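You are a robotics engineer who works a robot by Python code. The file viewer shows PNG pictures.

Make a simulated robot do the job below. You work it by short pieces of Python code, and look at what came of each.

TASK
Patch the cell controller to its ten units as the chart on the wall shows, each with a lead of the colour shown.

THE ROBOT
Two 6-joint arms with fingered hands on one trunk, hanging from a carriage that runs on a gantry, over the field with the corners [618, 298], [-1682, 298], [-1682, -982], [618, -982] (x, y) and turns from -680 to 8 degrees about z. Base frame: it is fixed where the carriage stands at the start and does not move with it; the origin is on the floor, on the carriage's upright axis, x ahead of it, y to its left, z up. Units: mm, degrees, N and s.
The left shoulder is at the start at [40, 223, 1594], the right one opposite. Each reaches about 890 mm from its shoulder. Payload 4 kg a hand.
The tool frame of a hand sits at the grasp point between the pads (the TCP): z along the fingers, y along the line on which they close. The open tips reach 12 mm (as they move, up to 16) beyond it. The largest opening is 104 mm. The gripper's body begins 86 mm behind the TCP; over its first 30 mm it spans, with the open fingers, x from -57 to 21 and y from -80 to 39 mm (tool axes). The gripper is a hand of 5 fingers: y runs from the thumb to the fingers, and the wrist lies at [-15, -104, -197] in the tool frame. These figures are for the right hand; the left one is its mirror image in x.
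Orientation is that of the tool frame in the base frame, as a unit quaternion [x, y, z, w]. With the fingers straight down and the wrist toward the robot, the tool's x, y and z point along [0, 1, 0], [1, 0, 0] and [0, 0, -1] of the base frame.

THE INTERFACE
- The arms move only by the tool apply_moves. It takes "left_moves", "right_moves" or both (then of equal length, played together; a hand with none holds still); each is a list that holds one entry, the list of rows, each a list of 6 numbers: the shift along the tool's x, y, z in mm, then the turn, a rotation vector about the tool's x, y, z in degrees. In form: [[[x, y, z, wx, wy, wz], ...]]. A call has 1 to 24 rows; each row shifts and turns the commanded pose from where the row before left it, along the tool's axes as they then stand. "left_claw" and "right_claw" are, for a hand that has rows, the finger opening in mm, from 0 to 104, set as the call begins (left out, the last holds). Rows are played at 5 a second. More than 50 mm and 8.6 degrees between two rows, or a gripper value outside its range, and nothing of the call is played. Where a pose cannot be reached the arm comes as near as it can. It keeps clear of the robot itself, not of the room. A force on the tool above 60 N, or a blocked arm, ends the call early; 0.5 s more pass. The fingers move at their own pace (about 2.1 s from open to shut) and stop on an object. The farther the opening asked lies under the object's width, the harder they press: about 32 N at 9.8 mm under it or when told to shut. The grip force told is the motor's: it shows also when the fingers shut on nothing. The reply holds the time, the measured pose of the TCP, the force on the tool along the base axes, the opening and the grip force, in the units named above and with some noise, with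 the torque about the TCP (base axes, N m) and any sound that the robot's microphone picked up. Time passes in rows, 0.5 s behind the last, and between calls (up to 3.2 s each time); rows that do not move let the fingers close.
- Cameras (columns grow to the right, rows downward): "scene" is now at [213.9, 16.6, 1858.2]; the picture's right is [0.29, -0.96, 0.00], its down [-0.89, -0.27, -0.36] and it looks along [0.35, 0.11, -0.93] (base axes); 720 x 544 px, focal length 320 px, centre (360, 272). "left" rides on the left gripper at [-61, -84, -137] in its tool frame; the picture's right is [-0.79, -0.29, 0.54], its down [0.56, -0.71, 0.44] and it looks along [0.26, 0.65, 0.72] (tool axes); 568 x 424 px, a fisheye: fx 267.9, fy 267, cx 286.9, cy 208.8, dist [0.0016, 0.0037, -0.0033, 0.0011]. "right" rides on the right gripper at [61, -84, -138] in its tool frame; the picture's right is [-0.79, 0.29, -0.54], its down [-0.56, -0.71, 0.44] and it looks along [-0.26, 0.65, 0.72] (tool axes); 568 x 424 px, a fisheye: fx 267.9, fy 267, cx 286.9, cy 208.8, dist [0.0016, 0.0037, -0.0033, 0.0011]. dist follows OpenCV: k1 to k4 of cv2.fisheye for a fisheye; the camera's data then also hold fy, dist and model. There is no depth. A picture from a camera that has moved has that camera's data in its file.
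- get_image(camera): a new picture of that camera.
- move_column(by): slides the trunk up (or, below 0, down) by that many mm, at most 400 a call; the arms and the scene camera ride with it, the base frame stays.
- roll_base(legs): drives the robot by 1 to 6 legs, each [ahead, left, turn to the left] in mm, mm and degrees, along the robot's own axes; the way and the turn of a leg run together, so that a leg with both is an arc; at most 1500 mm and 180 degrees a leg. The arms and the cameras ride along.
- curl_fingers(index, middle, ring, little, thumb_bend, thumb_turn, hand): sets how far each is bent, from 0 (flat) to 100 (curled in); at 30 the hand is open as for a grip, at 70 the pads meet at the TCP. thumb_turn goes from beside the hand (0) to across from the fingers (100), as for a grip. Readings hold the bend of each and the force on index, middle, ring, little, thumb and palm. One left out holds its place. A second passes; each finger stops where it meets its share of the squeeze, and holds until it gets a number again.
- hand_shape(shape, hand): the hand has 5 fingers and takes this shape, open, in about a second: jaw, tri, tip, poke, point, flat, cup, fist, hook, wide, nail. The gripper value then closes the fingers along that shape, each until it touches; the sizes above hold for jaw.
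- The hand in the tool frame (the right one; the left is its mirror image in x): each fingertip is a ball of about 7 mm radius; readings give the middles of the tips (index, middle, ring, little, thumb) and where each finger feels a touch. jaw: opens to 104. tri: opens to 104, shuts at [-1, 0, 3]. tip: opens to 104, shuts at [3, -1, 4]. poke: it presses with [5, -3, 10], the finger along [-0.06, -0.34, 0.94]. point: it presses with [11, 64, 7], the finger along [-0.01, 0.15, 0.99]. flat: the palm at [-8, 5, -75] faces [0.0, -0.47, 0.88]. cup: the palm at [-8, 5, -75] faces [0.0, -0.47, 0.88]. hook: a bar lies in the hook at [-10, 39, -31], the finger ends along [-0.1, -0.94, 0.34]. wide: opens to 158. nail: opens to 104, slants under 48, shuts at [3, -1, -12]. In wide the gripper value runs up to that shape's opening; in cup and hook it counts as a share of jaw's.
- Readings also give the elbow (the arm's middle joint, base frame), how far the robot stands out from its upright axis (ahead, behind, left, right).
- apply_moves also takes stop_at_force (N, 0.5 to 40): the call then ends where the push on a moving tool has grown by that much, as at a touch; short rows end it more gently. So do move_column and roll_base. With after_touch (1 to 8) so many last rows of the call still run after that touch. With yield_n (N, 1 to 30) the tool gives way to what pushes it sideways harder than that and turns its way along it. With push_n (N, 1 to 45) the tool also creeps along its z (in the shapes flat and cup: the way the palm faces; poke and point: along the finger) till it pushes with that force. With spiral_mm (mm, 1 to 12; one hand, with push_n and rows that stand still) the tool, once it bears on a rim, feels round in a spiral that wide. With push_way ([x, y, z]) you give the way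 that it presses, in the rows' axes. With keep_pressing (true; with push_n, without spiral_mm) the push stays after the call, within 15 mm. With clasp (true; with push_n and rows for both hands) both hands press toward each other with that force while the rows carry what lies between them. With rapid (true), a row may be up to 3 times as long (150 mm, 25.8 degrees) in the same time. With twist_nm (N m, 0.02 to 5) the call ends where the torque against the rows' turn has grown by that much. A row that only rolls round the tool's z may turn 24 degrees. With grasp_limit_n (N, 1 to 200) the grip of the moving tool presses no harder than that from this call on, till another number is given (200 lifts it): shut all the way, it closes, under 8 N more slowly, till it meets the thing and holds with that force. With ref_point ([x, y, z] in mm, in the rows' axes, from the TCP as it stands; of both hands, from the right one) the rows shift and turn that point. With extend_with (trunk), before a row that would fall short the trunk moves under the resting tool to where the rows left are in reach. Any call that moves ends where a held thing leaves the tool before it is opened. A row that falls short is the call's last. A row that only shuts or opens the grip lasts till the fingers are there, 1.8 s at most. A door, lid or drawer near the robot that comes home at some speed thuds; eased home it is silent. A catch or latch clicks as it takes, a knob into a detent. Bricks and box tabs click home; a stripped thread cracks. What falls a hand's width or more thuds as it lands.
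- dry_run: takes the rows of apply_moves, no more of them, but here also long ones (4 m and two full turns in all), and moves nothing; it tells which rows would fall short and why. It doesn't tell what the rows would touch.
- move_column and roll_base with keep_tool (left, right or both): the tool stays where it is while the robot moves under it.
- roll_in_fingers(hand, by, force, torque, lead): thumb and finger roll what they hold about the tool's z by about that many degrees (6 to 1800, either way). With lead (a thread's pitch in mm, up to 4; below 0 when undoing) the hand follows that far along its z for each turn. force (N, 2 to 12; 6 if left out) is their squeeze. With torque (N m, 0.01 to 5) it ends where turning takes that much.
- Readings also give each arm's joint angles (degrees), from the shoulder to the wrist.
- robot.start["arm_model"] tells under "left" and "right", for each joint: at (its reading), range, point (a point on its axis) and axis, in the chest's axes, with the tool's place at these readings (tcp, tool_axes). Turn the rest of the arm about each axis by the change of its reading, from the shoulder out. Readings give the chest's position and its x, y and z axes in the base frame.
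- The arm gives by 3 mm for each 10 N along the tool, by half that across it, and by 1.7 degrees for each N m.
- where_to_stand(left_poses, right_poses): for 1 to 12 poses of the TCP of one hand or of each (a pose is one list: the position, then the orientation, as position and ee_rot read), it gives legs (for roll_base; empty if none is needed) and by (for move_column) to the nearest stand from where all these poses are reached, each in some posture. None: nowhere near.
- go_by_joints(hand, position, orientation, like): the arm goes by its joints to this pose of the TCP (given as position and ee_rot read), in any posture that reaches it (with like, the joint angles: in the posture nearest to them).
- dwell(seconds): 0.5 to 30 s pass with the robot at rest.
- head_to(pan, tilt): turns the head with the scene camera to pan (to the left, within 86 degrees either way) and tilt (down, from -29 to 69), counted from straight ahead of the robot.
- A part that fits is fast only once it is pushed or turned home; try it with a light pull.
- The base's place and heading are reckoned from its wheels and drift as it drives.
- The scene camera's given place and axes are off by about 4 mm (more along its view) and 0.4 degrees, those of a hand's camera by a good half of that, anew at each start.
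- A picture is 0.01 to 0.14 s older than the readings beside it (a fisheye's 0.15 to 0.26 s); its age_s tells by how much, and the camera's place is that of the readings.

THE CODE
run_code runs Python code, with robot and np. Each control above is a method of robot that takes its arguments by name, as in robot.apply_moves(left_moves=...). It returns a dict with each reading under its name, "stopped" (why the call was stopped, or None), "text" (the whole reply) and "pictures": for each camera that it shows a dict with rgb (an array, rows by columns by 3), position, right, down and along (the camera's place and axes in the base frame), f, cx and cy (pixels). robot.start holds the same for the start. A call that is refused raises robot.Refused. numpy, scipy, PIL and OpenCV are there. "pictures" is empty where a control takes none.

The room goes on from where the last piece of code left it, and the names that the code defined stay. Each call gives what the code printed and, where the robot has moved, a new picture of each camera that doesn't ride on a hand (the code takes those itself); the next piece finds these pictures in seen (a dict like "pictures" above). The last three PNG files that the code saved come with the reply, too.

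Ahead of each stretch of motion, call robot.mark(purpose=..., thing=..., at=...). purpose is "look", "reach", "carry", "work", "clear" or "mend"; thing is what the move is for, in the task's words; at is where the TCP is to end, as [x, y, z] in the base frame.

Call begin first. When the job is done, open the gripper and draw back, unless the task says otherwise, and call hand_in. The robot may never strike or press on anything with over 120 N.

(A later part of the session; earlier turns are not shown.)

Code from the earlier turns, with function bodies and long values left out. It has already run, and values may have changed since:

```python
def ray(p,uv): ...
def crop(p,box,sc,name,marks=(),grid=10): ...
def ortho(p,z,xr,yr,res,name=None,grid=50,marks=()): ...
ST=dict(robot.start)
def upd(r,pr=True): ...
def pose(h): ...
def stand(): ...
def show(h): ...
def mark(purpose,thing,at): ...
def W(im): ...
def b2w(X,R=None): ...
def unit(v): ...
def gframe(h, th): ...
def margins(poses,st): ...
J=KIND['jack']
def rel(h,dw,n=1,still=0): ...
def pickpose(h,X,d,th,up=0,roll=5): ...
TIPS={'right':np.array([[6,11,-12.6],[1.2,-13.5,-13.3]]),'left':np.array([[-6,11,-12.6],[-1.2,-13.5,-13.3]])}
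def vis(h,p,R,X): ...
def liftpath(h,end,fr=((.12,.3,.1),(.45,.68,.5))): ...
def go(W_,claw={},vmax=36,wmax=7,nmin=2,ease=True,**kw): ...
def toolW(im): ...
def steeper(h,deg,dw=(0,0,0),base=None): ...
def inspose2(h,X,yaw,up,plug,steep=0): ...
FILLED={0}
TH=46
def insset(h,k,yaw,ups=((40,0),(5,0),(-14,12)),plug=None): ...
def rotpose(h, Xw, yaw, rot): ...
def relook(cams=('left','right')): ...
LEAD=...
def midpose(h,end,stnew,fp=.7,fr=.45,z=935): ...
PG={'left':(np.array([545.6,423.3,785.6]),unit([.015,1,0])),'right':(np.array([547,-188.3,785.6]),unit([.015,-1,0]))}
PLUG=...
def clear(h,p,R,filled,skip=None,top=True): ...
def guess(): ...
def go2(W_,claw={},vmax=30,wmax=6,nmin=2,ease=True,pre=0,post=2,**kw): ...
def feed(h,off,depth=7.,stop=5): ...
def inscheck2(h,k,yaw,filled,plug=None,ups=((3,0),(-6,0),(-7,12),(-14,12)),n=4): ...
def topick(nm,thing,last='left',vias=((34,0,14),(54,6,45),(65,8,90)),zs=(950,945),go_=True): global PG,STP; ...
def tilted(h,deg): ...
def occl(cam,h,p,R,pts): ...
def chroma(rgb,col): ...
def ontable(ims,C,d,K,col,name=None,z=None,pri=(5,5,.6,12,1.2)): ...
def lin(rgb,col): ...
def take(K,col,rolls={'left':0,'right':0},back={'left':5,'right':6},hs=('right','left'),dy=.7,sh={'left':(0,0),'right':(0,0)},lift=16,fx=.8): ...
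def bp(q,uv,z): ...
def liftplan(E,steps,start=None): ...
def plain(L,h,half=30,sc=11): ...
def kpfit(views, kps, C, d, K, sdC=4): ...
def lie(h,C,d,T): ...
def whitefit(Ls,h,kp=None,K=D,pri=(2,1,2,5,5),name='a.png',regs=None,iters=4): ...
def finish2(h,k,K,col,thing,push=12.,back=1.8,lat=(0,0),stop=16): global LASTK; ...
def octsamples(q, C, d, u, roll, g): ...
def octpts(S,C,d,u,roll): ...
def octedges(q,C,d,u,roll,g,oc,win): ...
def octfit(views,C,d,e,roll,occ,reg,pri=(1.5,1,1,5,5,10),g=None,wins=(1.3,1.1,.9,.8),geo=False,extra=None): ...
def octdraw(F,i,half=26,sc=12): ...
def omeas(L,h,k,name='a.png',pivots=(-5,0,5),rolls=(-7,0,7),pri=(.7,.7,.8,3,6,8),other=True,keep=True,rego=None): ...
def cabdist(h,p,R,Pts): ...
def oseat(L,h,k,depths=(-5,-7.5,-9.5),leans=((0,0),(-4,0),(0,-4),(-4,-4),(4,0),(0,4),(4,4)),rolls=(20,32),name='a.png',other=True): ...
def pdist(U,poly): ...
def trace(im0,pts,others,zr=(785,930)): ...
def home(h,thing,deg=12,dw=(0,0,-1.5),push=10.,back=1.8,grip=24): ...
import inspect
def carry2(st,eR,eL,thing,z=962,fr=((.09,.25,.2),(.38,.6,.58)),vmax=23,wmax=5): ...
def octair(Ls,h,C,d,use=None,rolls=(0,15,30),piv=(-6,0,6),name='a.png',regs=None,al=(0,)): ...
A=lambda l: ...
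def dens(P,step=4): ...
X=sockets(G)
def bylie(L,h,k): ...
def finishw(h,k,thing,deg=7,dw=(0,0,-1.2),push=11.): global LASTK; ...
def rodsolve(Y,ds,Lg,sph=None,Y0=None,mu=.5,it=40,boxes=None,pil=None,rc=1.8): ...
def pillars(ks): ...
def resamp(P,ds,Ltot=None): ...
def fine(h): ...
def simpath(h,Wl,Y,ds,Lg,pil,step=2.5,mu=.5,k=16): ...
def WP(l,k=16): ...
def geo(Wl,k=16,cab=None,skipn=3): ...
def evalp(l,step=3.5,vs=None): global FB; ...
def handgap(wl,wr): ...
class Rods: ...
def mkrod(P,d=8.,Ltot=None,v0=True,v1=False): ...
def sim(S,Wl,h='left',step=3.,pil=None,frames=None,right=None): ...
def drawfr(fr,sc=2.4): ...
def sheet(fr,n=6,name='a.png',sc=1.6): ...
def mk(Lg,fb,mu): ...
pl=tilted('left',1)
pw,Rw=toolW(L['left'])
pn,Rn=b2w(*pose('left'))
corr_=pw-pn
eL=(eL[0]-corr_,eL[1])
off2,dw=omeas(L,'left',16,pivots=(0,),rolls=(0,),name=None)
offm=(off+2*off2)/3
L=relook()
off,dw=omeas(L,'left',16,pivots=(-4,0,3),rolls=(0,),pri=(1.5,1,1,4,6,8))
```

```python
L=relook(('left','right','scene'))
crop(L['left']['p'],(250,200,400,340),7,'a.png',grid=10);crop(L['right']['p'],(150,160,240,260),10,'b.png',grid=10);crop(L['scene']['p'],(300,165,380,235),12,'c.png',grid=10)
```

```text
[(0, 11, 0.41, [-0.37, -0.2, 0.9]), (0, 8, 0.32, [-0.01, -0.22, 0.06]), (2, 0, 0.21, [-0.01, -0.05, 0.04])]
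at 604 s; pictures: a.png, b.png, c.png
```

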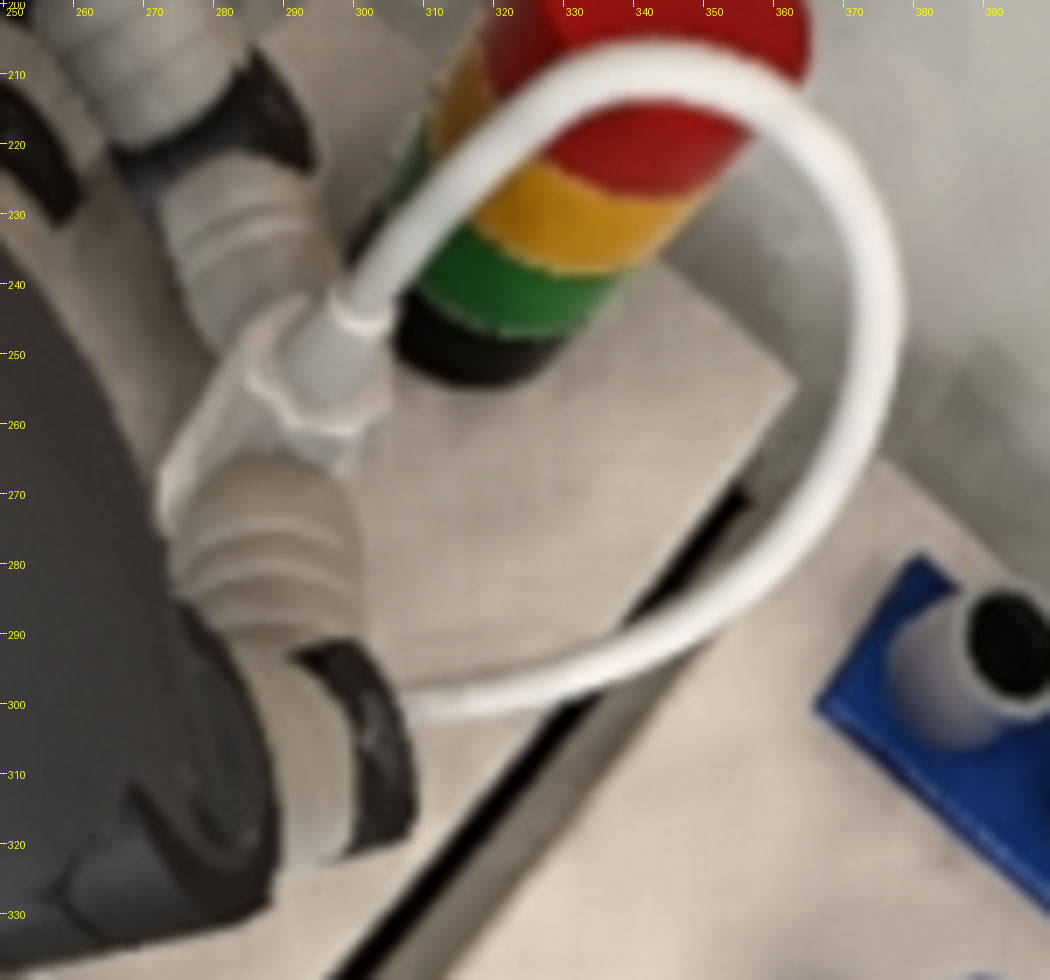

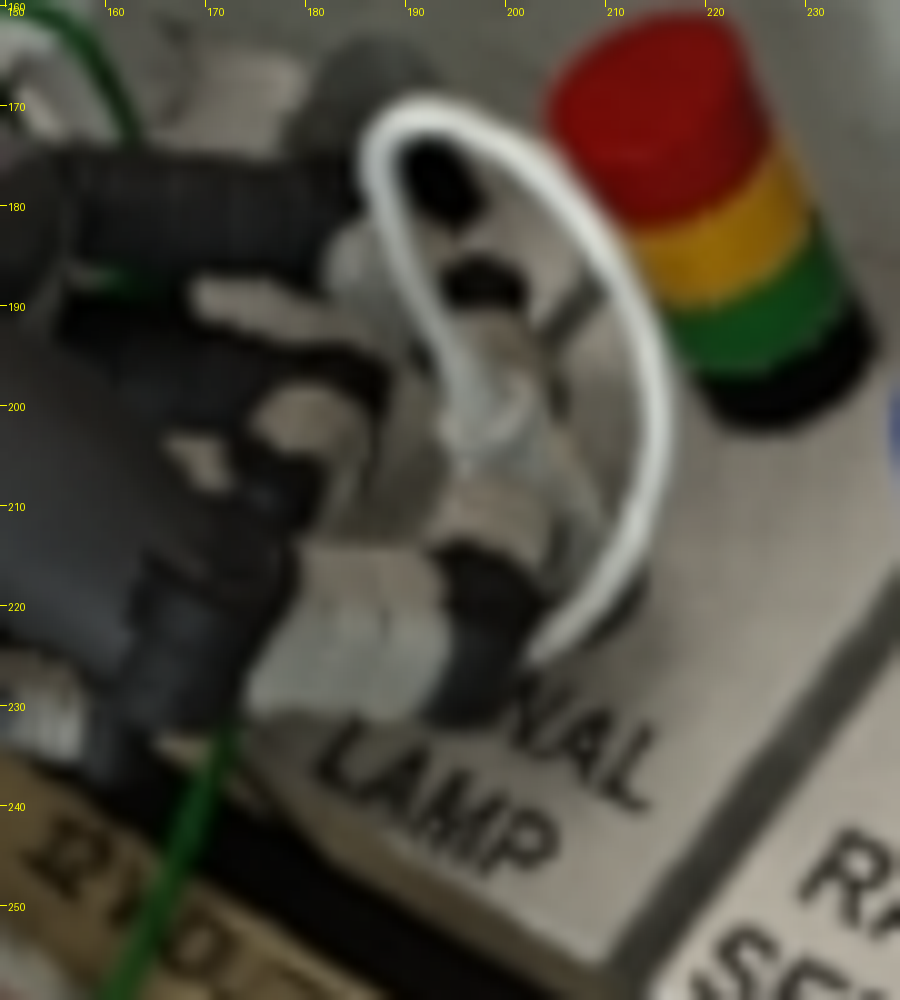

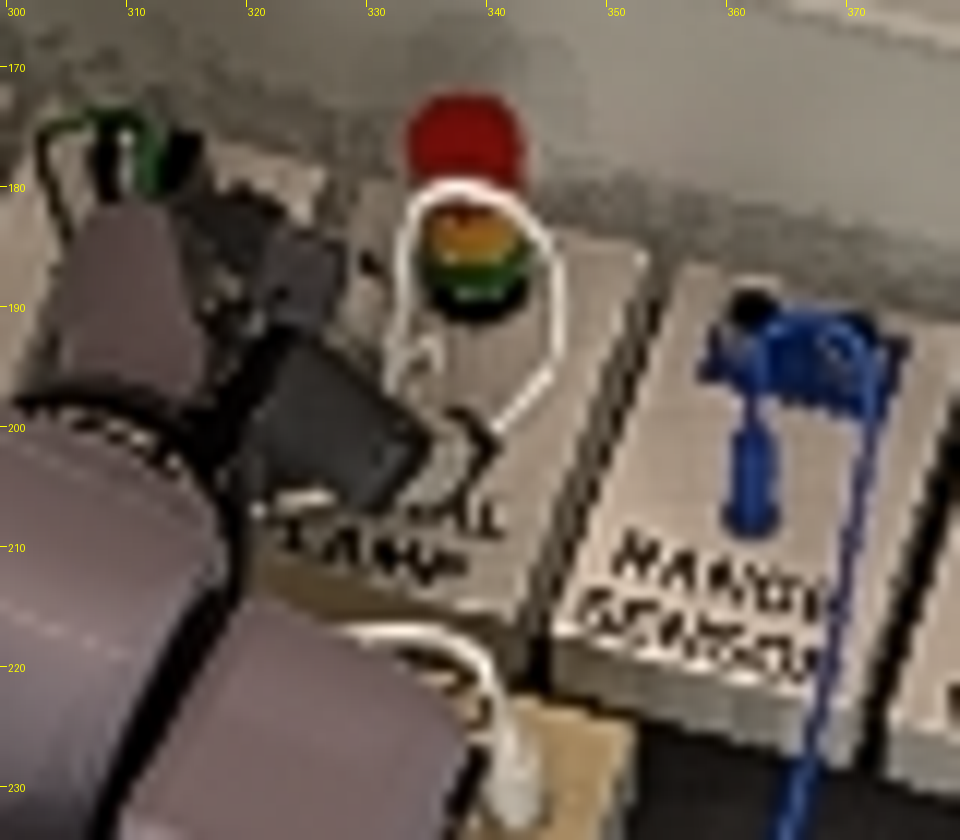

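```python
Wc=trace(L['left'],[(373,260),(360,279),(345,292),(328,298),(310,300)],[(L['right'],A([(210,186),(214,195),(215,203),(213,212),(209,219),(203,225),(197,230)])),(L['scene'],A([(345,186),(346,192),(345,196),(341,200),(335,203),(327,206),(321,207)]))],zr=(821,930))
q=W(L['scene']);Wz=[q['position']+ray(q,A(u))*(835-q['position'][2])/ray(q,A(u))[2] for u in((327,206),(321,207))];print(np.round(Wz))
gap=np.linalg.norm(dens(list(Wc)+Wz,1)[:,:2]-X[16][:2],axis=1).min();print('cable to the socket axis',gap)
if gap>10:
    r=upd(robot.apply_moves(left_moves=[rel('left',(-1.8,-.7,-.5),2,0)+rel('left',(-.2,0,-2.2),2)],stop_at_force=5));show('left')
    L=relook();off,dw=omeas(L,'left',16,pivots=(-3,0,3),rolls=(0,),pri=(1.5,1,1,4,6,8))
```

```text
[896.   4. 890.] [0.6 0.4] z range 888.0 891.0
[893.   1. 876.] [0.2 0.5] z range 875.0 877.0
[887.   2. 865.] [0.3 0.3] z range 864.0 867.0
[882.   6. 856.] [0.1 0.2] z range 855.0 857.0
[877.  12. 848.] [0.2 0.1] z range 846.0 849.0
[[854.  48. 835.]
 [846.  63. 835.]]
cable to the socket axis 21.544202172693236
t 605.4 stopped None left joints allow a turn about the tool's z of: [20.0, -60.0]
left p [890.6, 34.6, 838.6] F [1.3, -2.1, 4.7] w 6.6 gf 12.4 ff [11.5, 0.0, 0.0, 0.0, 11.9, 0.0] q [ 28.6  -2.5  47.8 -13.3 -27.   85.6]
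[(0, 11, 0.21, [-0.15, 0.14, 0.41]), (0, 8, 0.46, [0.6, -0.36, -0.42])]
left tip-socket [-0.35 -0.1  -2.13] sd [0.41 0.34 0.42] lean [-1.79 -1.33] | along 7.2 below 1.8 eoff 1.0 tilt n -5.2 e 1.7 roll 32 score 75
   by the last lie [-0.75 -0.12 -2.38] | runners-up [(75, [-0.3, -0.1, -2.2]), (74, [-0.3, -0.1, -2.2]), (73, [-0.5, -0.1, -2.2])]
at 605 s; pictures: scene, a.png
```

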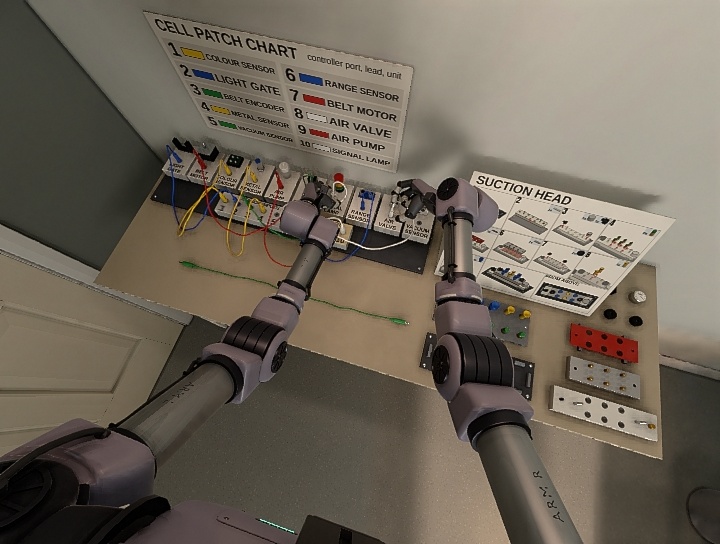

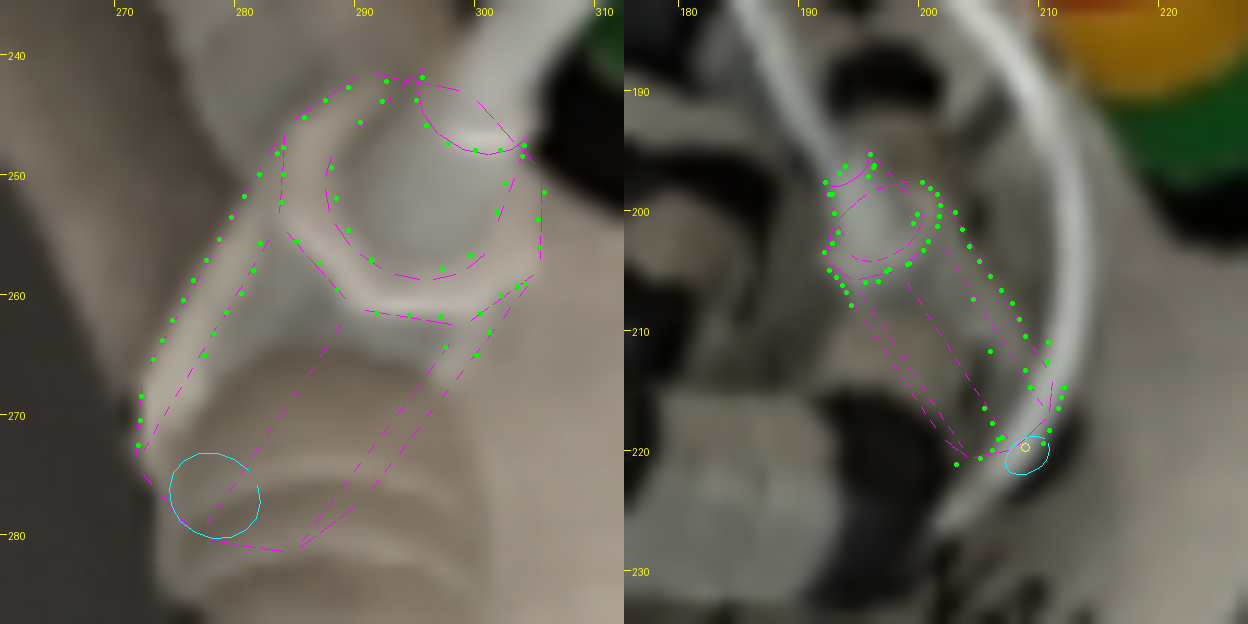

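```python
print(ST['left_ft_torque'],ST['left_force'],ST['left_touch'],ST['left_finger forces'])
r=upd(robot.dwell(seconds=.5));show('left');F=np.array(ST.get('left_mean force',ST['left_force']));t=np.array(ST['left_ft_torque']);print(F,t,[k for k in r if 'mean' in k])
p=pose('left')[0];pw,Rw=toolW(L['left']);tipw=pw+Rw@PLUG['left'][0]
print('torque if it bears on the tip',np.cross((tipw-pw)/1e3,F),clear('left',*pose('left'),FILLED)[:4])
L=relook();off,dw=omeas(L,'left',16,pivots=(-3,0,3),rolls=(0,),pri=(1.5,1,1,4,6,8))
```

```text
[0.18, 0.17, 0.05] [1.3, -2.1, 4.7] [[-4.0, 5.2, -9.6], None, None, None, [0.2, -8.3, -10.5]] [11.5, 0.0, 0.0, 0.0, 11.9, 0.0]
t 605.9 stopped None 
left p [890.6, 34.6, 838.6] F [1.3, -1.7, 4.8] w 6.6 gf 12.5 ff [11.7, 0.1, 0.1, 0.0, 12.0, 0.0] q [ 28.6  -2.5  47.8 -13.3 -27.1  85.5]
[ 1.47 -2.19  5.  ] [0.16 0.19 0.06] ['left_mean force', 'right_mean force']
torque if it bears on the tip [-0.03 -0.01  0.01] [('units', (4.1, 'l1')), ('plug6', (8.3, 'p3')), ('orn16', (10.7, 'i2')), ('ctrl', (15.1, 'l2'))]
[(0, 11, 0.33, [-0.49, 0.35, 0.49]), (0, 8, 0.44, [0.57, -0.42, -0.41])]
left tip-socket [-0.51 -0.21 -2.55] sd [0.4  0.35 0.42] lean [-1.47 -1.55] | along 7.2 below 1.7 eoff 1.0 tilt n -4.7 e 1.8 roll 32 score 77
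   by the last lie [-0.44 -0.06 -2.41] | runners-up [(76, [-0.4, -0.2, -2.5]), (75, [-0.5, -0.2, -2.5]), (75, [-0.5, -0.2, -2.5])]
at 606 s; pictures: scene, a.png
```

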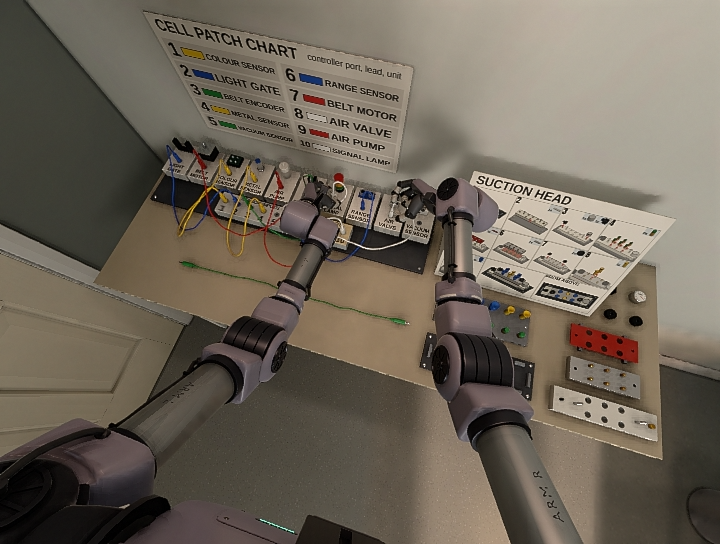

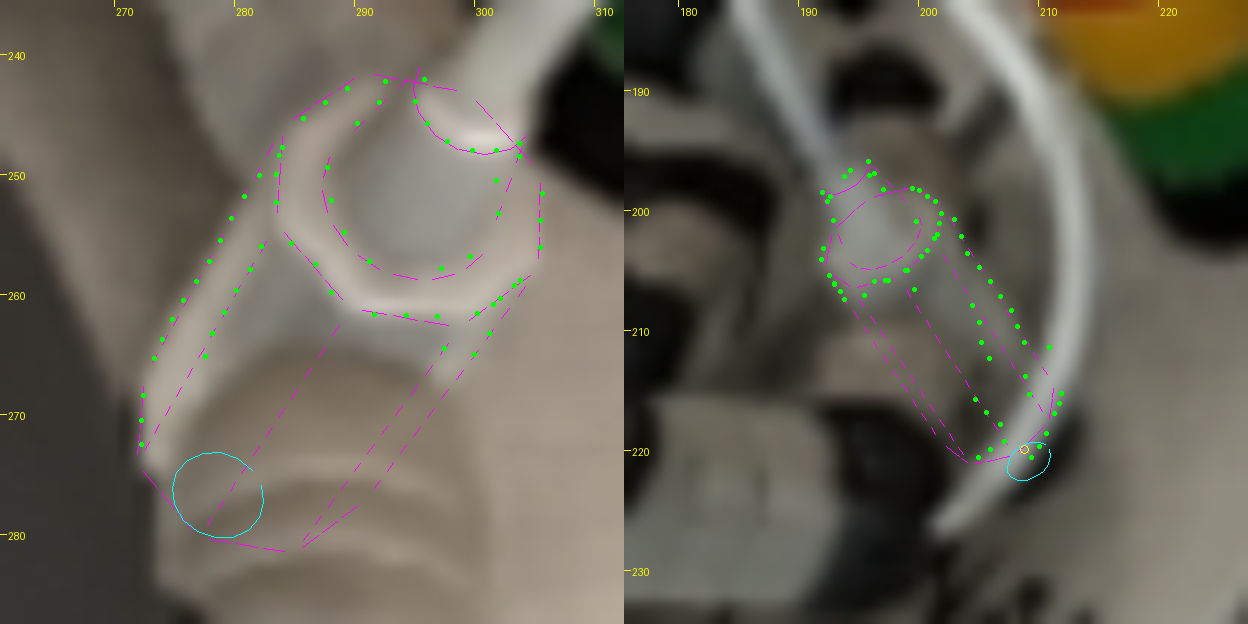

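```python
r=go({'left':[steeper('left',6.5,(-.4,-.2,-1.8))]},wmax=3,ease=False);show('left');print(ST['left_ft_torque'],clear('left',*pose('left'),FILLED)[:3])
L=relook();off,dw=omeas(L,'left',16,pivots=(-8,-4,0,4,8),rolls=(0,),pri=(1.5,1,1,4,6,8))
```

```text
chk left rows 3 err 0.0 margin 8.1 dq 2 minq6 29 [ 30.53  -3.42  46.44 -18.66 -32.81  86.12]
t 606.9 stopped None left joints allow a turn about the tool's z of: [20.0, -50.0]
left p [889.4, 37.0, 835.2] F [1.5, -1.7, 3.8] w 6.7 gf 11.8 ff [12.3, 0.0, 0.1, 0.0, 12.4, 0.1] q [ 30.2  -3.2  46.1 -18.5 -31.6  86.9]
[-0.01, 0.05, 0.0] [('units', (7.2, 'l1')), ('orn16', (12.0, 'i2')), ('plug6', (14.4, 'p3'))]
[(0, 7, 0.26, [-0.43, -0.08, 0.41]), (0, 8, 0.51, [0.7, -0.52, -0.42])]
left tip-socket [ 0.09  0.09 -4.89] sd [0.5  0.41 0.47] lean [-1.11 -2.92] | along 7.6 below 1.2 eoff 1.4 tilt n 2.1 e 0.8 roll 28 score 70
   by the last lie [-2.41  2.72 -5.05] | runners-up [(66, [-0.3, -0.0, -4.9]), (63, [0.1, 0.1, -5.1]), (54, [-1.7, 1.0, -4.9]), (46, [-3.4, 1.6, -6.5])]
at 607 s; pictures: scene, a.png
```

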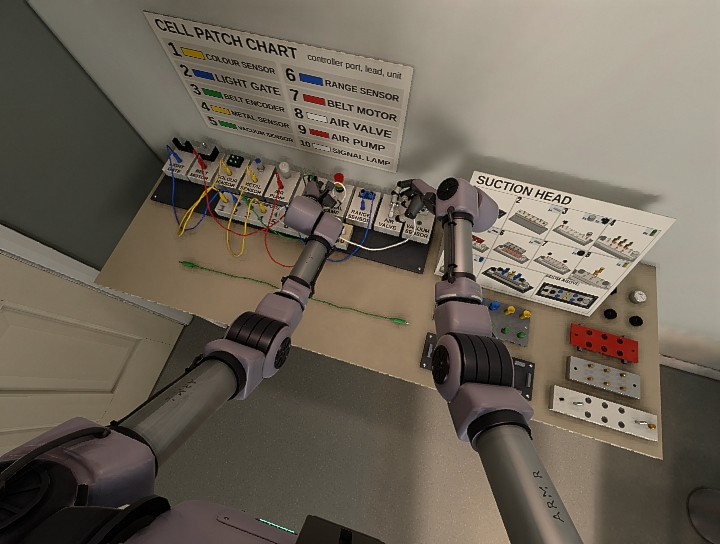

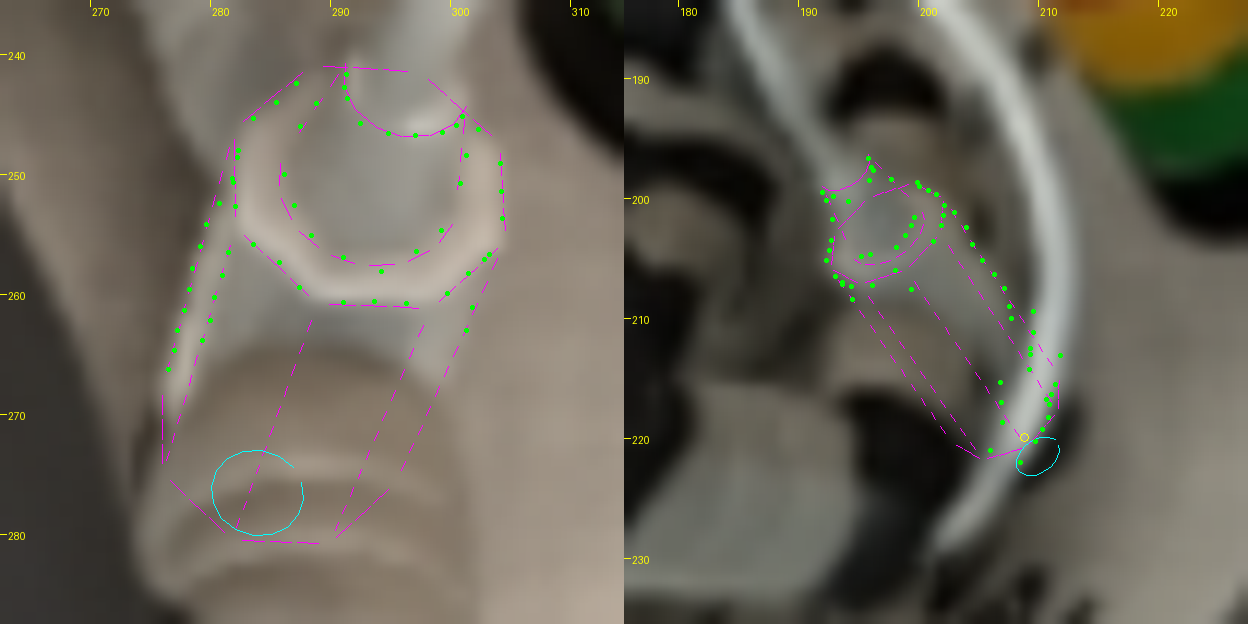

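```python
sn,L=finishw('left',16,'white plug into the signal lamp',5,(0,-1.,-.8),9.5)
print(ST['left_ft_torque'])
F=oseat(L,'left',16,depths=(-7.5,-9.5),leans=((0,0),(-4,0),(0,-4),(4,0),(4,4)),rolls=(24,34),name='a.png')
```

```text
chk left rows 2 err 0.0 margin 7.5 dq 2 minq6 34 [ 32.05  -3.94  44.47 -22.07 -35.76  86.84]
t 607.7 stopped None left joints allow a turn about the tool's z of: [30.0, -40.0]
left p [889.1, 35.5, 834.1] F [2.2, -1.1, 3.9] w 6.3 gf 23.7 ff [21.8, 0.0, 0.0, 0.0, 21.7, 0.0] q [ 31.9  -4.1  44.2 -23.  -35.3  87.7]
t 609.3 stopped None left joints allow a turn about the tool's z of: [30.0, -40.0] | heard: snap
left p [888.9, 34.1, 828.0] F [1.5, 0.3, 11.9] w 6.5 gf 24.1 ff [23.4, 0.0, 0.0, 0.0, 23.2, 0.1] q [ 32.2  -4.2  42.1 -24.3 -33.4  89.2]
went 6.1 SNAP
t 610.7 stopped None left joints allow a turn about the tool's z of: [30.0, -40.0]
left p [886.2, 36.2, 830.6] F [2.4, 0.2, -2.4] w 3.2 gf 12.7 ff [14.8, 0.0, 0.0, 0.0, 12.4, 0.0] q [ 31.8  -4.2  44.  -23.2 -35.4  87.7]
pull: rose 2.6 mean [3.28, 0.13, -3.23]
[(0, 7, 0.37, [-0.19, 0.6, -0.13]), (0, 7, 0.43, [0.51, -0.4, -0.43])]
[0.0, -0.03, 0.0]
front face - socket [-0.32  0.02 -0.57] lean [2.69 1.07] along 7.2 below 1.5 eoff 0.9 tilt n 7.5 e 6.4 score 73 [(80, -0.3, [3.0, 1.0]), (78, -0.5, [3.0, 1.0]), (75, 0.6, [4.0, 3.0]), (74, -0.4, [3.0, 1.0]), (70, -0.7, [3.0, 1.0])]
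at 611 s; pictures: scene, a.png
```

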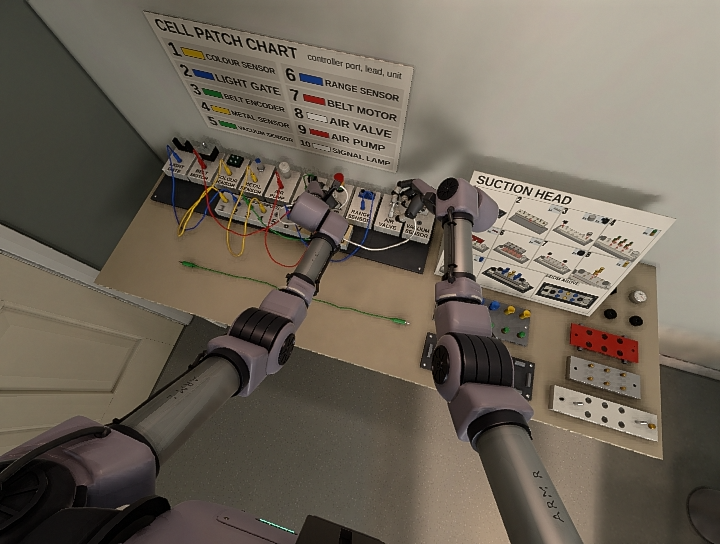

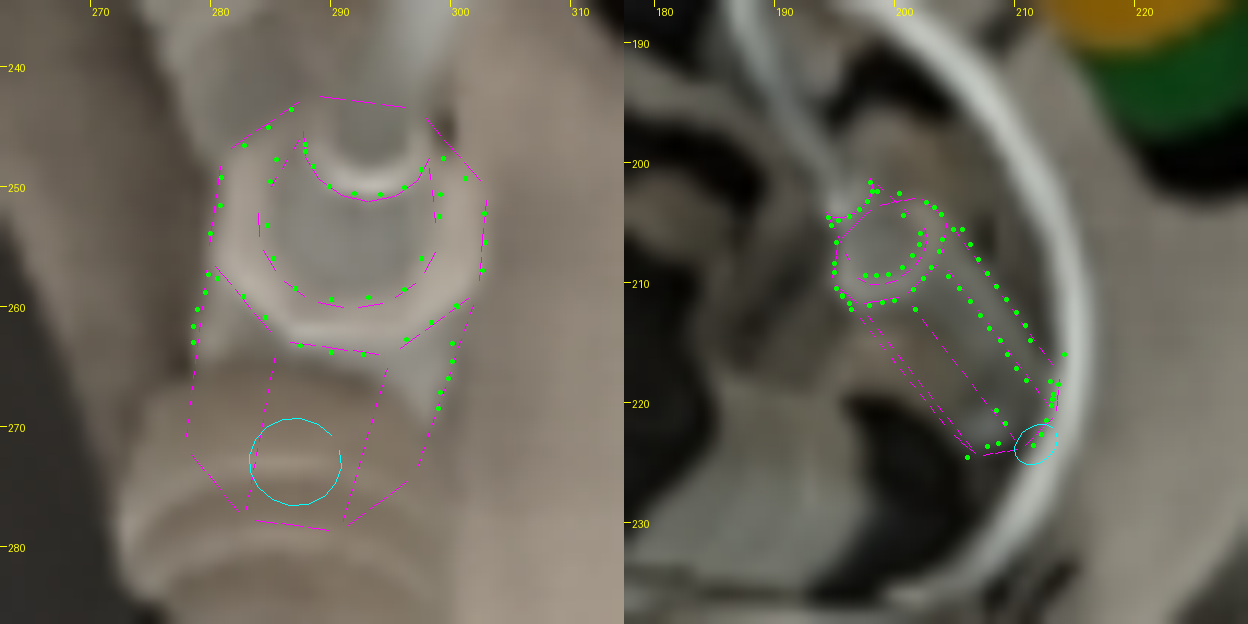

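```python
S=relook(('scene',))['scene']
ortho(W(S),785,(520,700),(-330,450),.5,'a.png',marks=LEAD['G1'])
print(LEAD['G1'],J)
topick('G1','white lead at the signal lamp',vias=((19,-1,8),(28,-5,40),(36,-4,95)),go_=False)
for h in ('left','right'):
    for up in (0,16,55): print(h,up,clear(h,*pickpose(h,(*PG[h][0][:2],789.3),PG[h][1],TH,up,0),FILLED)[:2])
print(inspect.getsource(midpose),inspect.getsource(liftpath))
```

```text
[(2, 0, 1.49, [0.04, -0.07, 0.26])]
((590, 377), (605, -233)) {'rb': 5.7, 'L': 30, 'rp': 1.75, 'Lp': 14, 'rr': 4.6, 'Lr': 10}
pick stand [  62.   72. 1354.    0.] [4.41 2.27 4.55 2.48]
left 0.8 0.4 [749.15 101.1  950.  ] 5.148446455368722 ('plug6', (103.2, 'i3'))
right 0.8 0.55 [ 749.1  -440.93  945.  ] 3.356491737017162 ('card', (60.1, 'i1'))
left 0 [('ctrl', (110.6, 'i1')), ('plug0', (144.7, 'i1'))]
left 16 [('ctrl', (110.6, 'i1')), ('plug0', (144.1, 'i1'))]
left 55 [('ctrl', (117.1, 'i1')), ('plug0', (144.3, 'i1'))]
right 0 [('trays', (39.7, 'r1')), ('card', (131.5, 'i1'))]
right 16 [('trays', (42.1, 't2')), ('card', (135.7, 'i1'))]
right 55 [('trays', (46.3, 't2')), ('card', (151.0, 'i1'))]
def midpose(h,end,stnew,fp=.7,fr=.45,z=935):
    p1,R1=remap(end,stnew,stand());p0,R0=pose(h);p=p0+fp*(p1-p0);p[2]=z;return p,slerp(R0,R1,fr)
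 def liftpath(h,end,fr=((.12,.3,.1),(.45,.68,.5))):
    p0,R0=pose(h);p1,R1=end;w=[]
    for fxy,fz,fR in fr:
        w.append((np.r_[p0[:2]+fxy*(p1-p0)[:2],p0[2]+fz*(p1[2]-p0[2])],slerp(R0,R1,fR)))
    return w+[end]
at 611 s; pictures: a.png
```

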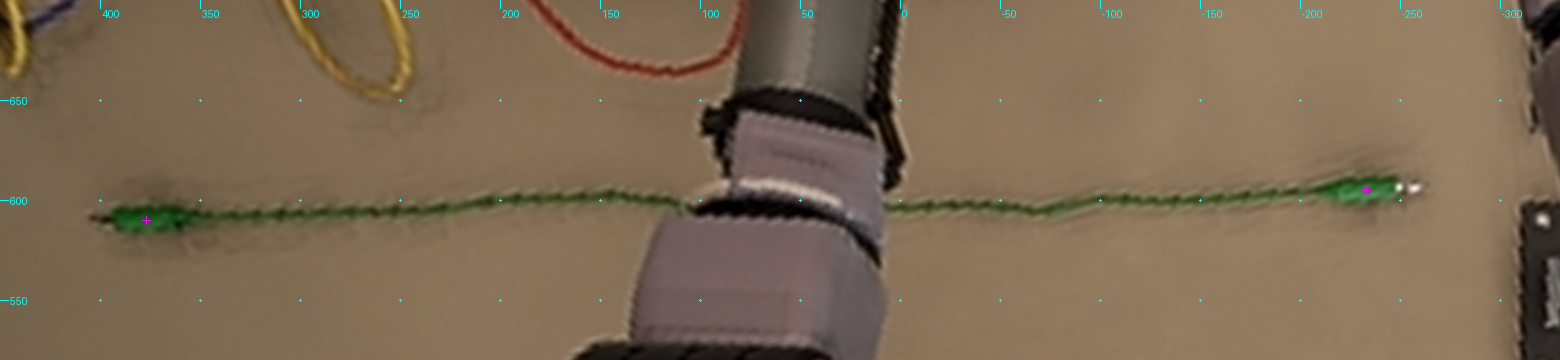

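```python
z=stand()[2];PLd=dict(PLUG)
def jackplug(h,al=3.5,be=2.,tn=-3):
    c,a,e=gframe(h,46);T=TIPS[h].mean(0);n=np.cross(a,e);n=n if n[2]>0 else -n;d=unit(a+n*np.radians(tn));return (T+al*d+be*n+(15+14)*d,d)
JP={h:jackplug(h) for h in('left','right')}
for h in JP: print(lie(h,JP[h][0]-29*JP[h][1],JP[h][1],TIPS[h]))
UPS=((3,0),(-5,0),(-7,11),(-15.5,11))
for yaw in (55,60,65,70,75,80): print('right 19',yaw,inscheck2('right',19,yaw,FILLED,JP['right'],UPS))
for yaw in (65,70,75):
    o=[]
    for x in (150,180,210,240):
        for y in (-120,-80,-40,0,40,80):
            for dz in (-60,0,60):
                st=(x,y,z+dz,7.3);o.append((round(float(margins(insset('right',19,yaw,((70,0),(5,0),(-15,11)),JP['right']),st).min()),1),x,y,dz))
    print(yaw,sorted(o)[::-1][:8])
for yaw in (26,30,34,38,42,46): print('left 5',yaw,inscheck2('left',4,yaw,FILLED,JP['left'],UPS))
```

```text
along 3.4 below 2.0 eoff -0.0 tilt n -3.0 e -0.0
along 3.4 below 2.0 eoff -0.0 tilt n -3.0 e -0.0
right 19 55 [('card', (-104.3, 'wrist')), ('wall', (-14.0, 'p3')), ('orn19', (-12.6, 'm1')), ('units', (4.3, 'l1'))]
right 19 60 [('card', (-102.6, 'wrist')), ('wall', (-17.1, 'p3')), ('orn19', (-14.9, 'r1')), ('units', (4.3, 'l1'))]
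right 19 65 [('card', (-96.9, 'wrist')), ('wall', (-29.1, 'wrist')), ('orn19', (-18.2, 'r1')), ('units', (4.3, 'l1'))]
right 19 70 [('card', (-90.8, 'wrist')), ('wall', (-42.3, 'wrist')), ('orn19', (-18.2, 'r1')), ('units', (4.3, 'l1'))]
right 19 75 [('card', (-83.2, 'wrist')), ('wall', (-54.9, 'wrist')), ('orn19', (-18.2, 'r1')), ('units', (4.3, 'l1'))]
right 19 80 [('card', (-77.8, 'wrist')), ('wall', (-66.8, 'wrist')), ('orn19', (-17.5, 'r1')), ('units', (4.3, 'l1'))]
65 [(-15.2, 240, -120, -60), (-16.5, 240, -80, -60), (-18.5, 240, -40, -60), (-20.5, 240, -120, 0), (-20.6, 240, 0, 0), (-20.7, 210, -120, -60), (-20.8, 240, 0, -60), (-21.8, 240, -80, 0)]
70 [(-17.7, 240, -120, -60), (-18.9, 240, -80, -60), (-20.6, 240, -40, -60), (-22.7, 240, -120, 0), (-23.0, 240, 0, -60), (-23.0, 210, -120, -60), (-23.9, 240, -80, 0), (-24.0, 210, 0, -60)]
75 [(-19.9, 240, -80, -60), (-20.0, 240, -120, -60), (-22.5, 240, -40, -60), (-24.7, 240, -120, 0), (-24.9, 240, 0, -60), (-25.2, 210, -120, -60), (-25.8, 240, -80, 0), (-26.3, 210, -80, -60)]
left 5 26 [('plug3', (-11.7, 'm1')), ('plug2', (-3.3, 'r1')), ('ctrl', (4.3, 'l1')), ('plug1', (17.5, 'p3'))]
left 5 30 [('plug3', (-13.9, 'm1')), ('plug2', (0.9, 'r1')), ('ctrl', (4.3, 'l1')), ('plug5', (19.9, 't2'))]
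left 5 34 [('plug3', (-13.7, 'm1')), ('ctrl', (4.3, 'l1')), ('plug2', (5.6, 'r1')), ('plug5', (17.8, 't2'))]
left 5 38 [('plug3', (-11.9, 'm1')), ('ctrl', (4.3, 'l1')), ('plug2', (10.6, 'r1')), ('plug5', (15.7, 't2'))]
left 5 42 [('plug3', (-9.5, 'm1')), ('ctrl', (4.3, 'l1')), ('plug5', (13.6, 't2')), ('plug2', (15.2, 'r1'))]
left 5 46 [('plug3', (-6.9, 'm1')), ('ctrl', (4.3, 'l1')), ('plug5', (11.4, 't2')), ('plug2', (18.2, 'm1'))]
at 611 s; pictures: none, as the robot has not moved
```

```python
for yaw in (-50,-60,-65,-70,-75,-80,-90): print('right 19',yaw,inscheck2('right',19,yaw,FILLED,JP['right'],UPS))
for yaw in (-60,-70):
    o=[]
    for x in (150,190,230,270):
        for y in (-250,-200,-150,-100,-50,0,50,100):
            for hd in (7.3,0,-15,-30):
                st=(x,y,z,hd);o.append((round(float(margins(insset('right',19,yaw,((70,0),(5,0),(-15,11)),JP['right']),st).min()),1),x,y,hd))
    print(yaw,sorted(o)[::-1][:8])
for yaw in (-46,-40,-34,-28,-22,50,55,60,65,70): print('left 5',yaw,inscheck2('left',4,yaw,FILLED,JP['left'],UPS))
for yaw in (22,28,34,40,46,-55,-60,-65): print('right 5',yaw,inscheck2('right',4,yaw,FILLED,JP['right'],UPS))
```

```text
right 19 -50 [('card', (-9.1, 'p3')), ('units', (7.1, 't2')), ('orn19', (9.2, 'i2')), ('plug18', (46.7, 't2'))]
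right 19 -60 [('card', (2.7, 'p3')), ('units', (4.7, 'l1')), ('orn19', (14.2, 'i2')), ('plug18', (42.3, 't2'))]
right 19 -65 [('units', (5.1, 'l1')), ('card', (9.3, 'p3')), ('orn19', (16.7, 'i2')), ('plug18', (40.4, 't2'))]
right 19 -70 [('units', (6.4, 'l1')), ('card', (16.7, 'p3')), ('orn19', (18.9, 'i3')), ('plug18', (38.8, 't2'))]
right 19 -75 [('units', (7.1, 't2')), ('card', (19.6, 'i1')), ('orn19', (20.6, 'i3')), ('plug18', (37.2, 't2'))]
right 19 -80 [('units', (7.1, 't2')), ('card', (20.4, 'i1')), ('orn19', (22.1, 'i3')), ('plug18', (35.1, 't2'))]
right 19 -90 [('units', (7.1, 't2')), ('card', (23.0, 'i1')), ('orn19', (23.5, 't3')), ('plug18', (29.2, 't1'))]
-60 [(17.1, 270, 100, 7.3), (13.6, 230, 100, 7.3), (12.9, 230, 50, 7.3), (11.7, 270, 50, 7.3), (10.7, 270, 100, 0), (10.5, 230, 100, 0), (9.2, 190, 100, 7.3), (9.2, 190, 50, 7.3)]
-70 [(15.2, 270, 100, 7.3), (12.4, 230, 100, 7.3), (10.3, 230, 50, 7.3), (9.4, 270, 50, 7.3), (9.1, 230, 100, 0), (8.4, 270, 100, 0), (7.8, 190, 100, 7.3), (7.5, 190, 50, 7.3)]
left 5 -46 [('plug3', (0.7, 't2')), ('units', (4.3, 'l1')), ('ctrl', (7.1, 't2')), ('plug14', (8.2, 'r1'))]
left 5 -40 [('units', (4.3, 'l1')), ('plug3', (4.6, 't2')), ('ctrl', (7.1, 't2')), ('plug14', (15.0, 'r1'))]
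left 5 -34 [('units', (4.4, 'l1')), ('plug3', (4.9, 'm3')), ('ctrl', (7.1, 't2')), ('plug2', (17.8, 'l3'))]
left 5 -28 [('plug3', (1.4, 'r2')), ('units', (5.7, 'l1')), ('ctrl', (7.1, 'l2')), ('plug2', (10.4, 'l3'))]
left 5 -22 [('plug3', (-2.8, 'r2')), ('plug2', (3.1, 'l3')), ('ctrl', (5.3, 'l1')), ('units', (8.6, 'l1'))]
left 5 50 [('plug3', (-4.3, 'm1')), ('ctrl', (4.4, 'l1')), ('plug5', (9.3, 't2')), ('plug2', (19.6, 'i1'))]
left 5 55 [('plug3', (-2.1, 'i1')), ('ctrl', (5.1, 'l1')), ('plug5', (6.5, 't2')), ('plug2', (18.3, 'i1'))]
left 5 60 [('plug3', (-5.1, 'i2')), ('plug5', (3.8, 't2')), ('ctrl', (6.7, 'l1')), ('plug2', (17.3, 'i1'))]
left 5 65 [('plug3', (-8.3, 'i2')), ('plug5', (1.2, 't2')), ('ctrl', (7.1, 't2')), ('plug2', (16.3, 'i1'))]
left 5 70 [('plug3', (-11.1, 'i2')), ('plug5', (-1.4, 't2')), ('ctrl', (7.1, 't2')), ('plug2', (15.7, 'i1'))]
right 5 22 [('plug5', (-3.0, 'r2')), ('plug6', (2.8, 'l3')), ('ctrl', (5.3, 'l1')), ('units', (8.6, 'l1'))]
right 5 28 [('plug5', (1.2, 'r2')), ('units', (5.7, 'l1')), ('ctrl', (7.1, 'l2')), ('plug6', (10.1, 'l3'))]
right 5 34 [('units', (4.4, 'l1')), ('plug5', (4.8, 'm3')), ('plug15', (5.6, 'l1')), ('ctrl', (7.1, 't2'))]
right 5 40 [('plug15', (-1.1, 'p3')), ('units', (4.3, 'l1')), ('plug5', (4.8, 't2')), ('ctrl', (7.1, 't2'))]
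right 5 46 [('plug15', (-3.5, 'p3')), ('plug5', (0.9, 't2')), ('units', (4.3, 'l1')), ('ctrl', (7.1, 't2'))]
right 5 -55 [('plug5', (-2.2, 'i1')), ('ctrl', (5.1, 'l1')), ('plug3', (6.4, 't2')), ('plug6', (18.3, 'i1'))]
right 5 -60 [('plug5', (-5.3, 'i2')), ('plug3', (3.7, 't2')), ('ctrl', (6.7, 'l1')), ('plug6', (17.2, 'i1'))]
right 5 -65 [('plug5', (-8.5, 'i2')), ('plug3', (1.0, 't2')), ('ctrl', (7.1, 't2')), ('plug6', (16.3, 'i1'))]
at 611 s; pictures: none, as the robot has not moved
```

```python
print({k:v for k,v in ST.items() if 'stand' in k or 'out' in k})
o=[]
for x in (190,210,230,250):
  for y in (-70,-40,-10,20,50):
    for hd in (0,7.3):
      st=(x,y,z,hd);mr={yw:round(float(margins(insset('right',19,yw,((100,0),(5,0),(-15,11)),JP['right']),st).min()),1) for yw in(-66,-72,-78)}
      if max(mr.values())>1.5: o.append((st,mr))
for st,mr in o:
    best=[]
    for xl in (780,810):
      for yl in (20,50,80,110,140):
        for yw in (0,10,20):
            w=rotpose('left',(xl,yl,950),yw,0);v=vis('left',*w,X[19]+[0,0,20])
            if v[0]>12 and margins([('left',*w)],st)[0]>1.5: best.append((round(v[2]),xl,yl,yw))
    print(np.round(st).astype(int).tolist(),mr,sorted(best)[:3])
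```

```text
{'stands out': [728.0, 94.0, 317.0, 292.0], 'right hand out of reach, approached as far as the arm can': 'row 1', 'left hand out of reach, approached as far as the arm can': "row 6 (row 6: the arm would meet the robot's body; short by 7.0 mm and 3.0 degrees)", "left joints allow a turn about the tool's z of": [30.0, -40.0], "right joints allow a turn about the tool's z of": [20.0, -20.0]}
[190, -40, 1354, 7] {-66: 3.5, -72: 2.6, -78: 2.1} [(438, 810, 80, 0), (461, 810, 110, 0), (472, 780, 110, 0)]
[190, -10, 1354, 7] {-66: 6.7, -72: 5.7, -78: 4.1} [(461, 810, 110, 0), (485, 810, 140, 0), (495, 780, 140, 0)]
[190, 20, 1354, 0] {-66: 3.2, -72: 1.4, -78: -1.2} [(461, 810, 110, 0), (472, 780, 110, 0), (475, 810, 140, 10)]
[190, 20, 1354, 7] {-66: 7.9, -72: 6.6, -78: 5.0} [(485, 810, 140, 0)]
[190, 50, 1354, 0] {-66: 3.7, -72: 2.1, -78: -0.2} [(485, 810, 140, 0), (495, 780, 140, 0)]
[190, 50, 1354, 7] {-66: 8.3, -72: 7.1, -78: 5.7} []
[210, -40, 1354, 7] {-66: 1.6, -72: 0.7, -78: 0.1} [(461, 810, 110, 0), (472, 780, 110, 0), (475, 810, 140, 10)]
[210, -10, 1354, 7] {-66: 5.0, -72: 3.9, -78: 3.1} [(485, 810, 140, 0), (495, 780, 140, 0)]
[210, 20, 1354, 0] {-66: 2.3, -72: 1.3, -78: 0.6} [(461, 810, 110, 0), (475, 810, 140, 10), (485, 810, 140, 0)]
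[210, 20, 1354, 7] {-66: 8.6, -72: 7.3, -78: 6.4} []
[210, 50, 1354, 0] {-66: 5.8, -72: 4.6, -78: 3.8} [(485, 810, 140, 0)]
[210, 50, 1354, 7] {-66: 10.7, -72: 9.6, -78: 8.4} []
[230, -10, 1354, 7] {-66: 3.2, -72: 2.1, -78: 1.3} [(485, 810, 140, 0), (495, 780, 140, 0)]
[230, 20, 1354, 7] {-66: 7.2, -72: 5.7, -78: 4.7} []
[230, 50, 1354, 0] {-66: 4.3, -72: 3.1, -78: 2.1} []
[230, 50, 1354, 7] {-66: 11.4, -72: 9.5, -78: 8.3} []
[250, -10, 1354, 7] {-66: 2.3, -72: 0.7, -78: -0.6} [(485, 810, 140, 0)]
[250, 20, 1354, 7] {-66: 6.5, -72: 4.7, -78: 3.2} []
[250, 50, 1354, 0] {-66: 2.9, -72: 1.5, -78: 0.5} []
[250, 50, 1354, 7] {-66: 10.6, -72: 9.0, -78: 7.3} []
at 611 s; pictures: none, as the robot has not moved
```

```python
o=[]
for x in (150,190,230,270):
  for y in (100,150,200,250,294):
    for hd in (0,-10,-20,-30):
      st=(x,y,z,hd);m=round(float(margins(insset('left',4,-37,((110,0),(5,0),(-15,11)),JP['left']),st).min()),1)
      if m>1.5: o.append((st,m))
for st,m in o:
    best=[]
    for xr in (740,770,800):
      for yr in (60,30,0,-30):
        for yw in (-30,-15,0,15):
            w=rotpose('right',(xr,yr,950),yw,0);v=vis('right',*w,X[4]+[0,0,20])
            if v[0]>12 and margins([('right',*w)],st)[0]>1.5: best.append((round(v[2]),xr,yr,yw))
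    print(np.round(st).astype(int).tolist(),m,sorted(best)[:3])
```

```text
[150, 100, 1354, -20] 9.8 []
[150, 100, 1354, -30] 14.3 []
[150, 150, 1354, -20] 10.2 [(353, 770, 0, 15), (357, 800, -30, 0), (373, 770, -30, 15)]
[150, 150, 1354, -30] 14.9 []
[150, 200, 1354, -20] 9.7 [(316, 770, 60, 15), (319, 800, 30, 0), (334, 770, 30, 15)]
[150, 200, 1354, -30] 14.8 [(364, 770, -30, 0)]
[150, 250, 1354, -20] 8.2 [(302, 800, 60, 0), (316, 770, 60, 15), (319, 800, 30, 0)]
[150, 250, 1354, -30] 14.0 [(373, 740, -30, 0)]
[150, 294, 1354, -20] 5.9 [(294, 800, 60, -15), (302, 800, 60, 0), (309, 800, 30, -15)]
[150, 294, 1354, -30] 12.8 [(331, 800, -30, -30), (334, 770, 0, -15), (337, 740, 30, 0)]
[190, 100, 1354, -10] 10.4 [(347, 800, 0, 15), (368, 800, -30, 15), (373, 770, -30, 15)]
[190, 100, 1354, -20] 15.4 []
[190, 100, 1354, -30] 18.6 []
[190, 150, 1354, -10] 10.4 [(327, 800, 30, 15), (334, 770, 30, 15), (337, 800, 0, 0)]
[190, 150, 1354, -20] 15.5 [(347, 800, 0, 15), (368, 800, -30, 15), (373, 770, -30, 15)]
[190, 150, 1354, -30] 19.0 []
[190, 200, 1354, -10] 9.6 [(309, 800, 60, 15), (316, 770, 60, 15), (319, 800, 30, 0)]
[190, 200, 1354, -20] 15.1 [(327, 800, 30, 15), (334, 770, 30, 15), (337, 800, 0, 0)]
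[190, 200, 1354, -30] 18.9 [(382, 740, -30, 15)]
[190, 250, 1354, -10] 7.6 [(302, 800, 60, 0), (309, 800, 30, -15), (309, 800, 60, 15)]
[190, 250, 1354, -20] 14.0 [(309, 800, 60, 15), (316, 770, 60, 15), (319, 800, 30, 0)]
[190, 250, 1354, -30] 18.2 [(334, 770, 30, 15), (337, 800, 0, 0), (361, 740, 0, 15)]
[190, 294, 1354, -10] 4.7 [(294, 800, 60, -15), (298, 800, 30, -30), (302, 800, 60, 0)]
[190, 294, 1354, -20] 10.3 [(302, 800, 60, 0), (309, 800, 30, -15), (309, 800, 60, 15)]
[190, 294, 1354, -30] 17.1 [(319, 800, 30, 0), (326, 740, 60, 15), (326, 770, 30, 0)]
[230, 100, 1354, 0] 10.3 [(327, 800, 30, 15), (334, 770, 30, 15), (337, 800, 0, 0)]
[230, 100, 1354, -10] 15.6 [(368, 800, -30, 15)]
[230, 100, 1354, -20] 19.4 []
[230, 100, 1354, -30] 21.9 []
[230, 150, 1354, 0] 5.9 [(309, 800, 60, 15), (316, 770, 60, 15), (319, 800, 30, 0)]
[230, 150, 1354, -10] 13.1 [(327, 800, 30, 15), (347, 800, 0, 15), (353, 770, 0, 15)]
[230, 150, 1354, -20] 19.5 [(368, 800, -30, 15)]
[230, 150, 1354, -30] 22.3 []
[230, 200, 1354, -10] 7.7 [(309, 800, 60, 15), (316, 770, 60, 15), (319, 800, 30, 0)]
[230, 200, 1354, -20] 16.2 [(347, 800, 0, 15), (353, 770, 0, 15), (357, 800, -30, 0)]
[230, 200, 1354, -30] 22.1 [(368, 800, -30, 15)]
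[230, 250, 1354, -10] 2.8 [(302, 800, 60, 0), (309, 800, 30, -15), (309, 800, 60, 15)]
[230, 250, 1354, -20] 10.3 [(309, 800, 60, 15), (316, 770, 60, 15), (319, 800, 30, 0)]
[230, 250, 1354, -30] 21.0 [(327, 800, 30, 15), (347, 800, 0, 15), (353, 770, 0, 15)]
[230, 294, 1354, -20] 6.0 [(302, 800, 60, 0), (309, 800, 30, -15), (309, 800, 60, 15)]
[230, 294, 1354, -30] 15.1 [(309, 800, 60, 15), (334, 770, 30, 15), (337, 800, 0, 0)]
[270, 100, 1354, 0] 8.3 [(347, 800, 0, 15), (353, 770, 0, 15), (357, 800, -30, 0)]
[270, 100, 1354, -10] 17.7 []
[270, 100, 1354, -20] 22.6 []
[270, 100, 1354, -30] 24.8 []
[270, 150, 1354, 0] 2.3 [(309, 800, 60, 15), (316, 770, 60, 15), (319, 800, 30, 0)]
[270, 150, 1354, -10] 10.7 [(347, 800, 0, 15), (353, 770, 0, 15), (357, 800, -30, 0)]
[270, 150, 1354, -20] 22.3 []
[270, 150, 1354, -30] 25.1 []
[270, 200, 1354, -10] 4.1 [(309, 800, 60, 15), (327, 800, 30, 15), (334, 770, 30, 15)]
[270, 200, 1354, -20] 14.7 [(347, 800, 0, 15), (368, 800, -30, 15), (373, 770, -30, 15)]
[270, 200, 1354, -30] 24.9 []
[270, 250, 1354, -20] 7.7 [(327, 800, 30, 15), (334, 770, 30, 15), (337, 800, 0, 0)]
[270, 250, 1354, -30] 18.7 [(347, 800, 0, 15), (368, 800, -30, 15), (373, 770, -30, 15)]
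[270, 294, 1354, -20] 2.2 [(302, 800, 60, 0), (309, 800, 60, 15), (316, 770, 60, 15)]
[270, 294, 1354, -30] 12.4 [(327, 800, 30, 15), (334, 770, 30, 15), (337, 800, 0, 0)]
at 611 s; pictures: none, as the robot has not moved
```

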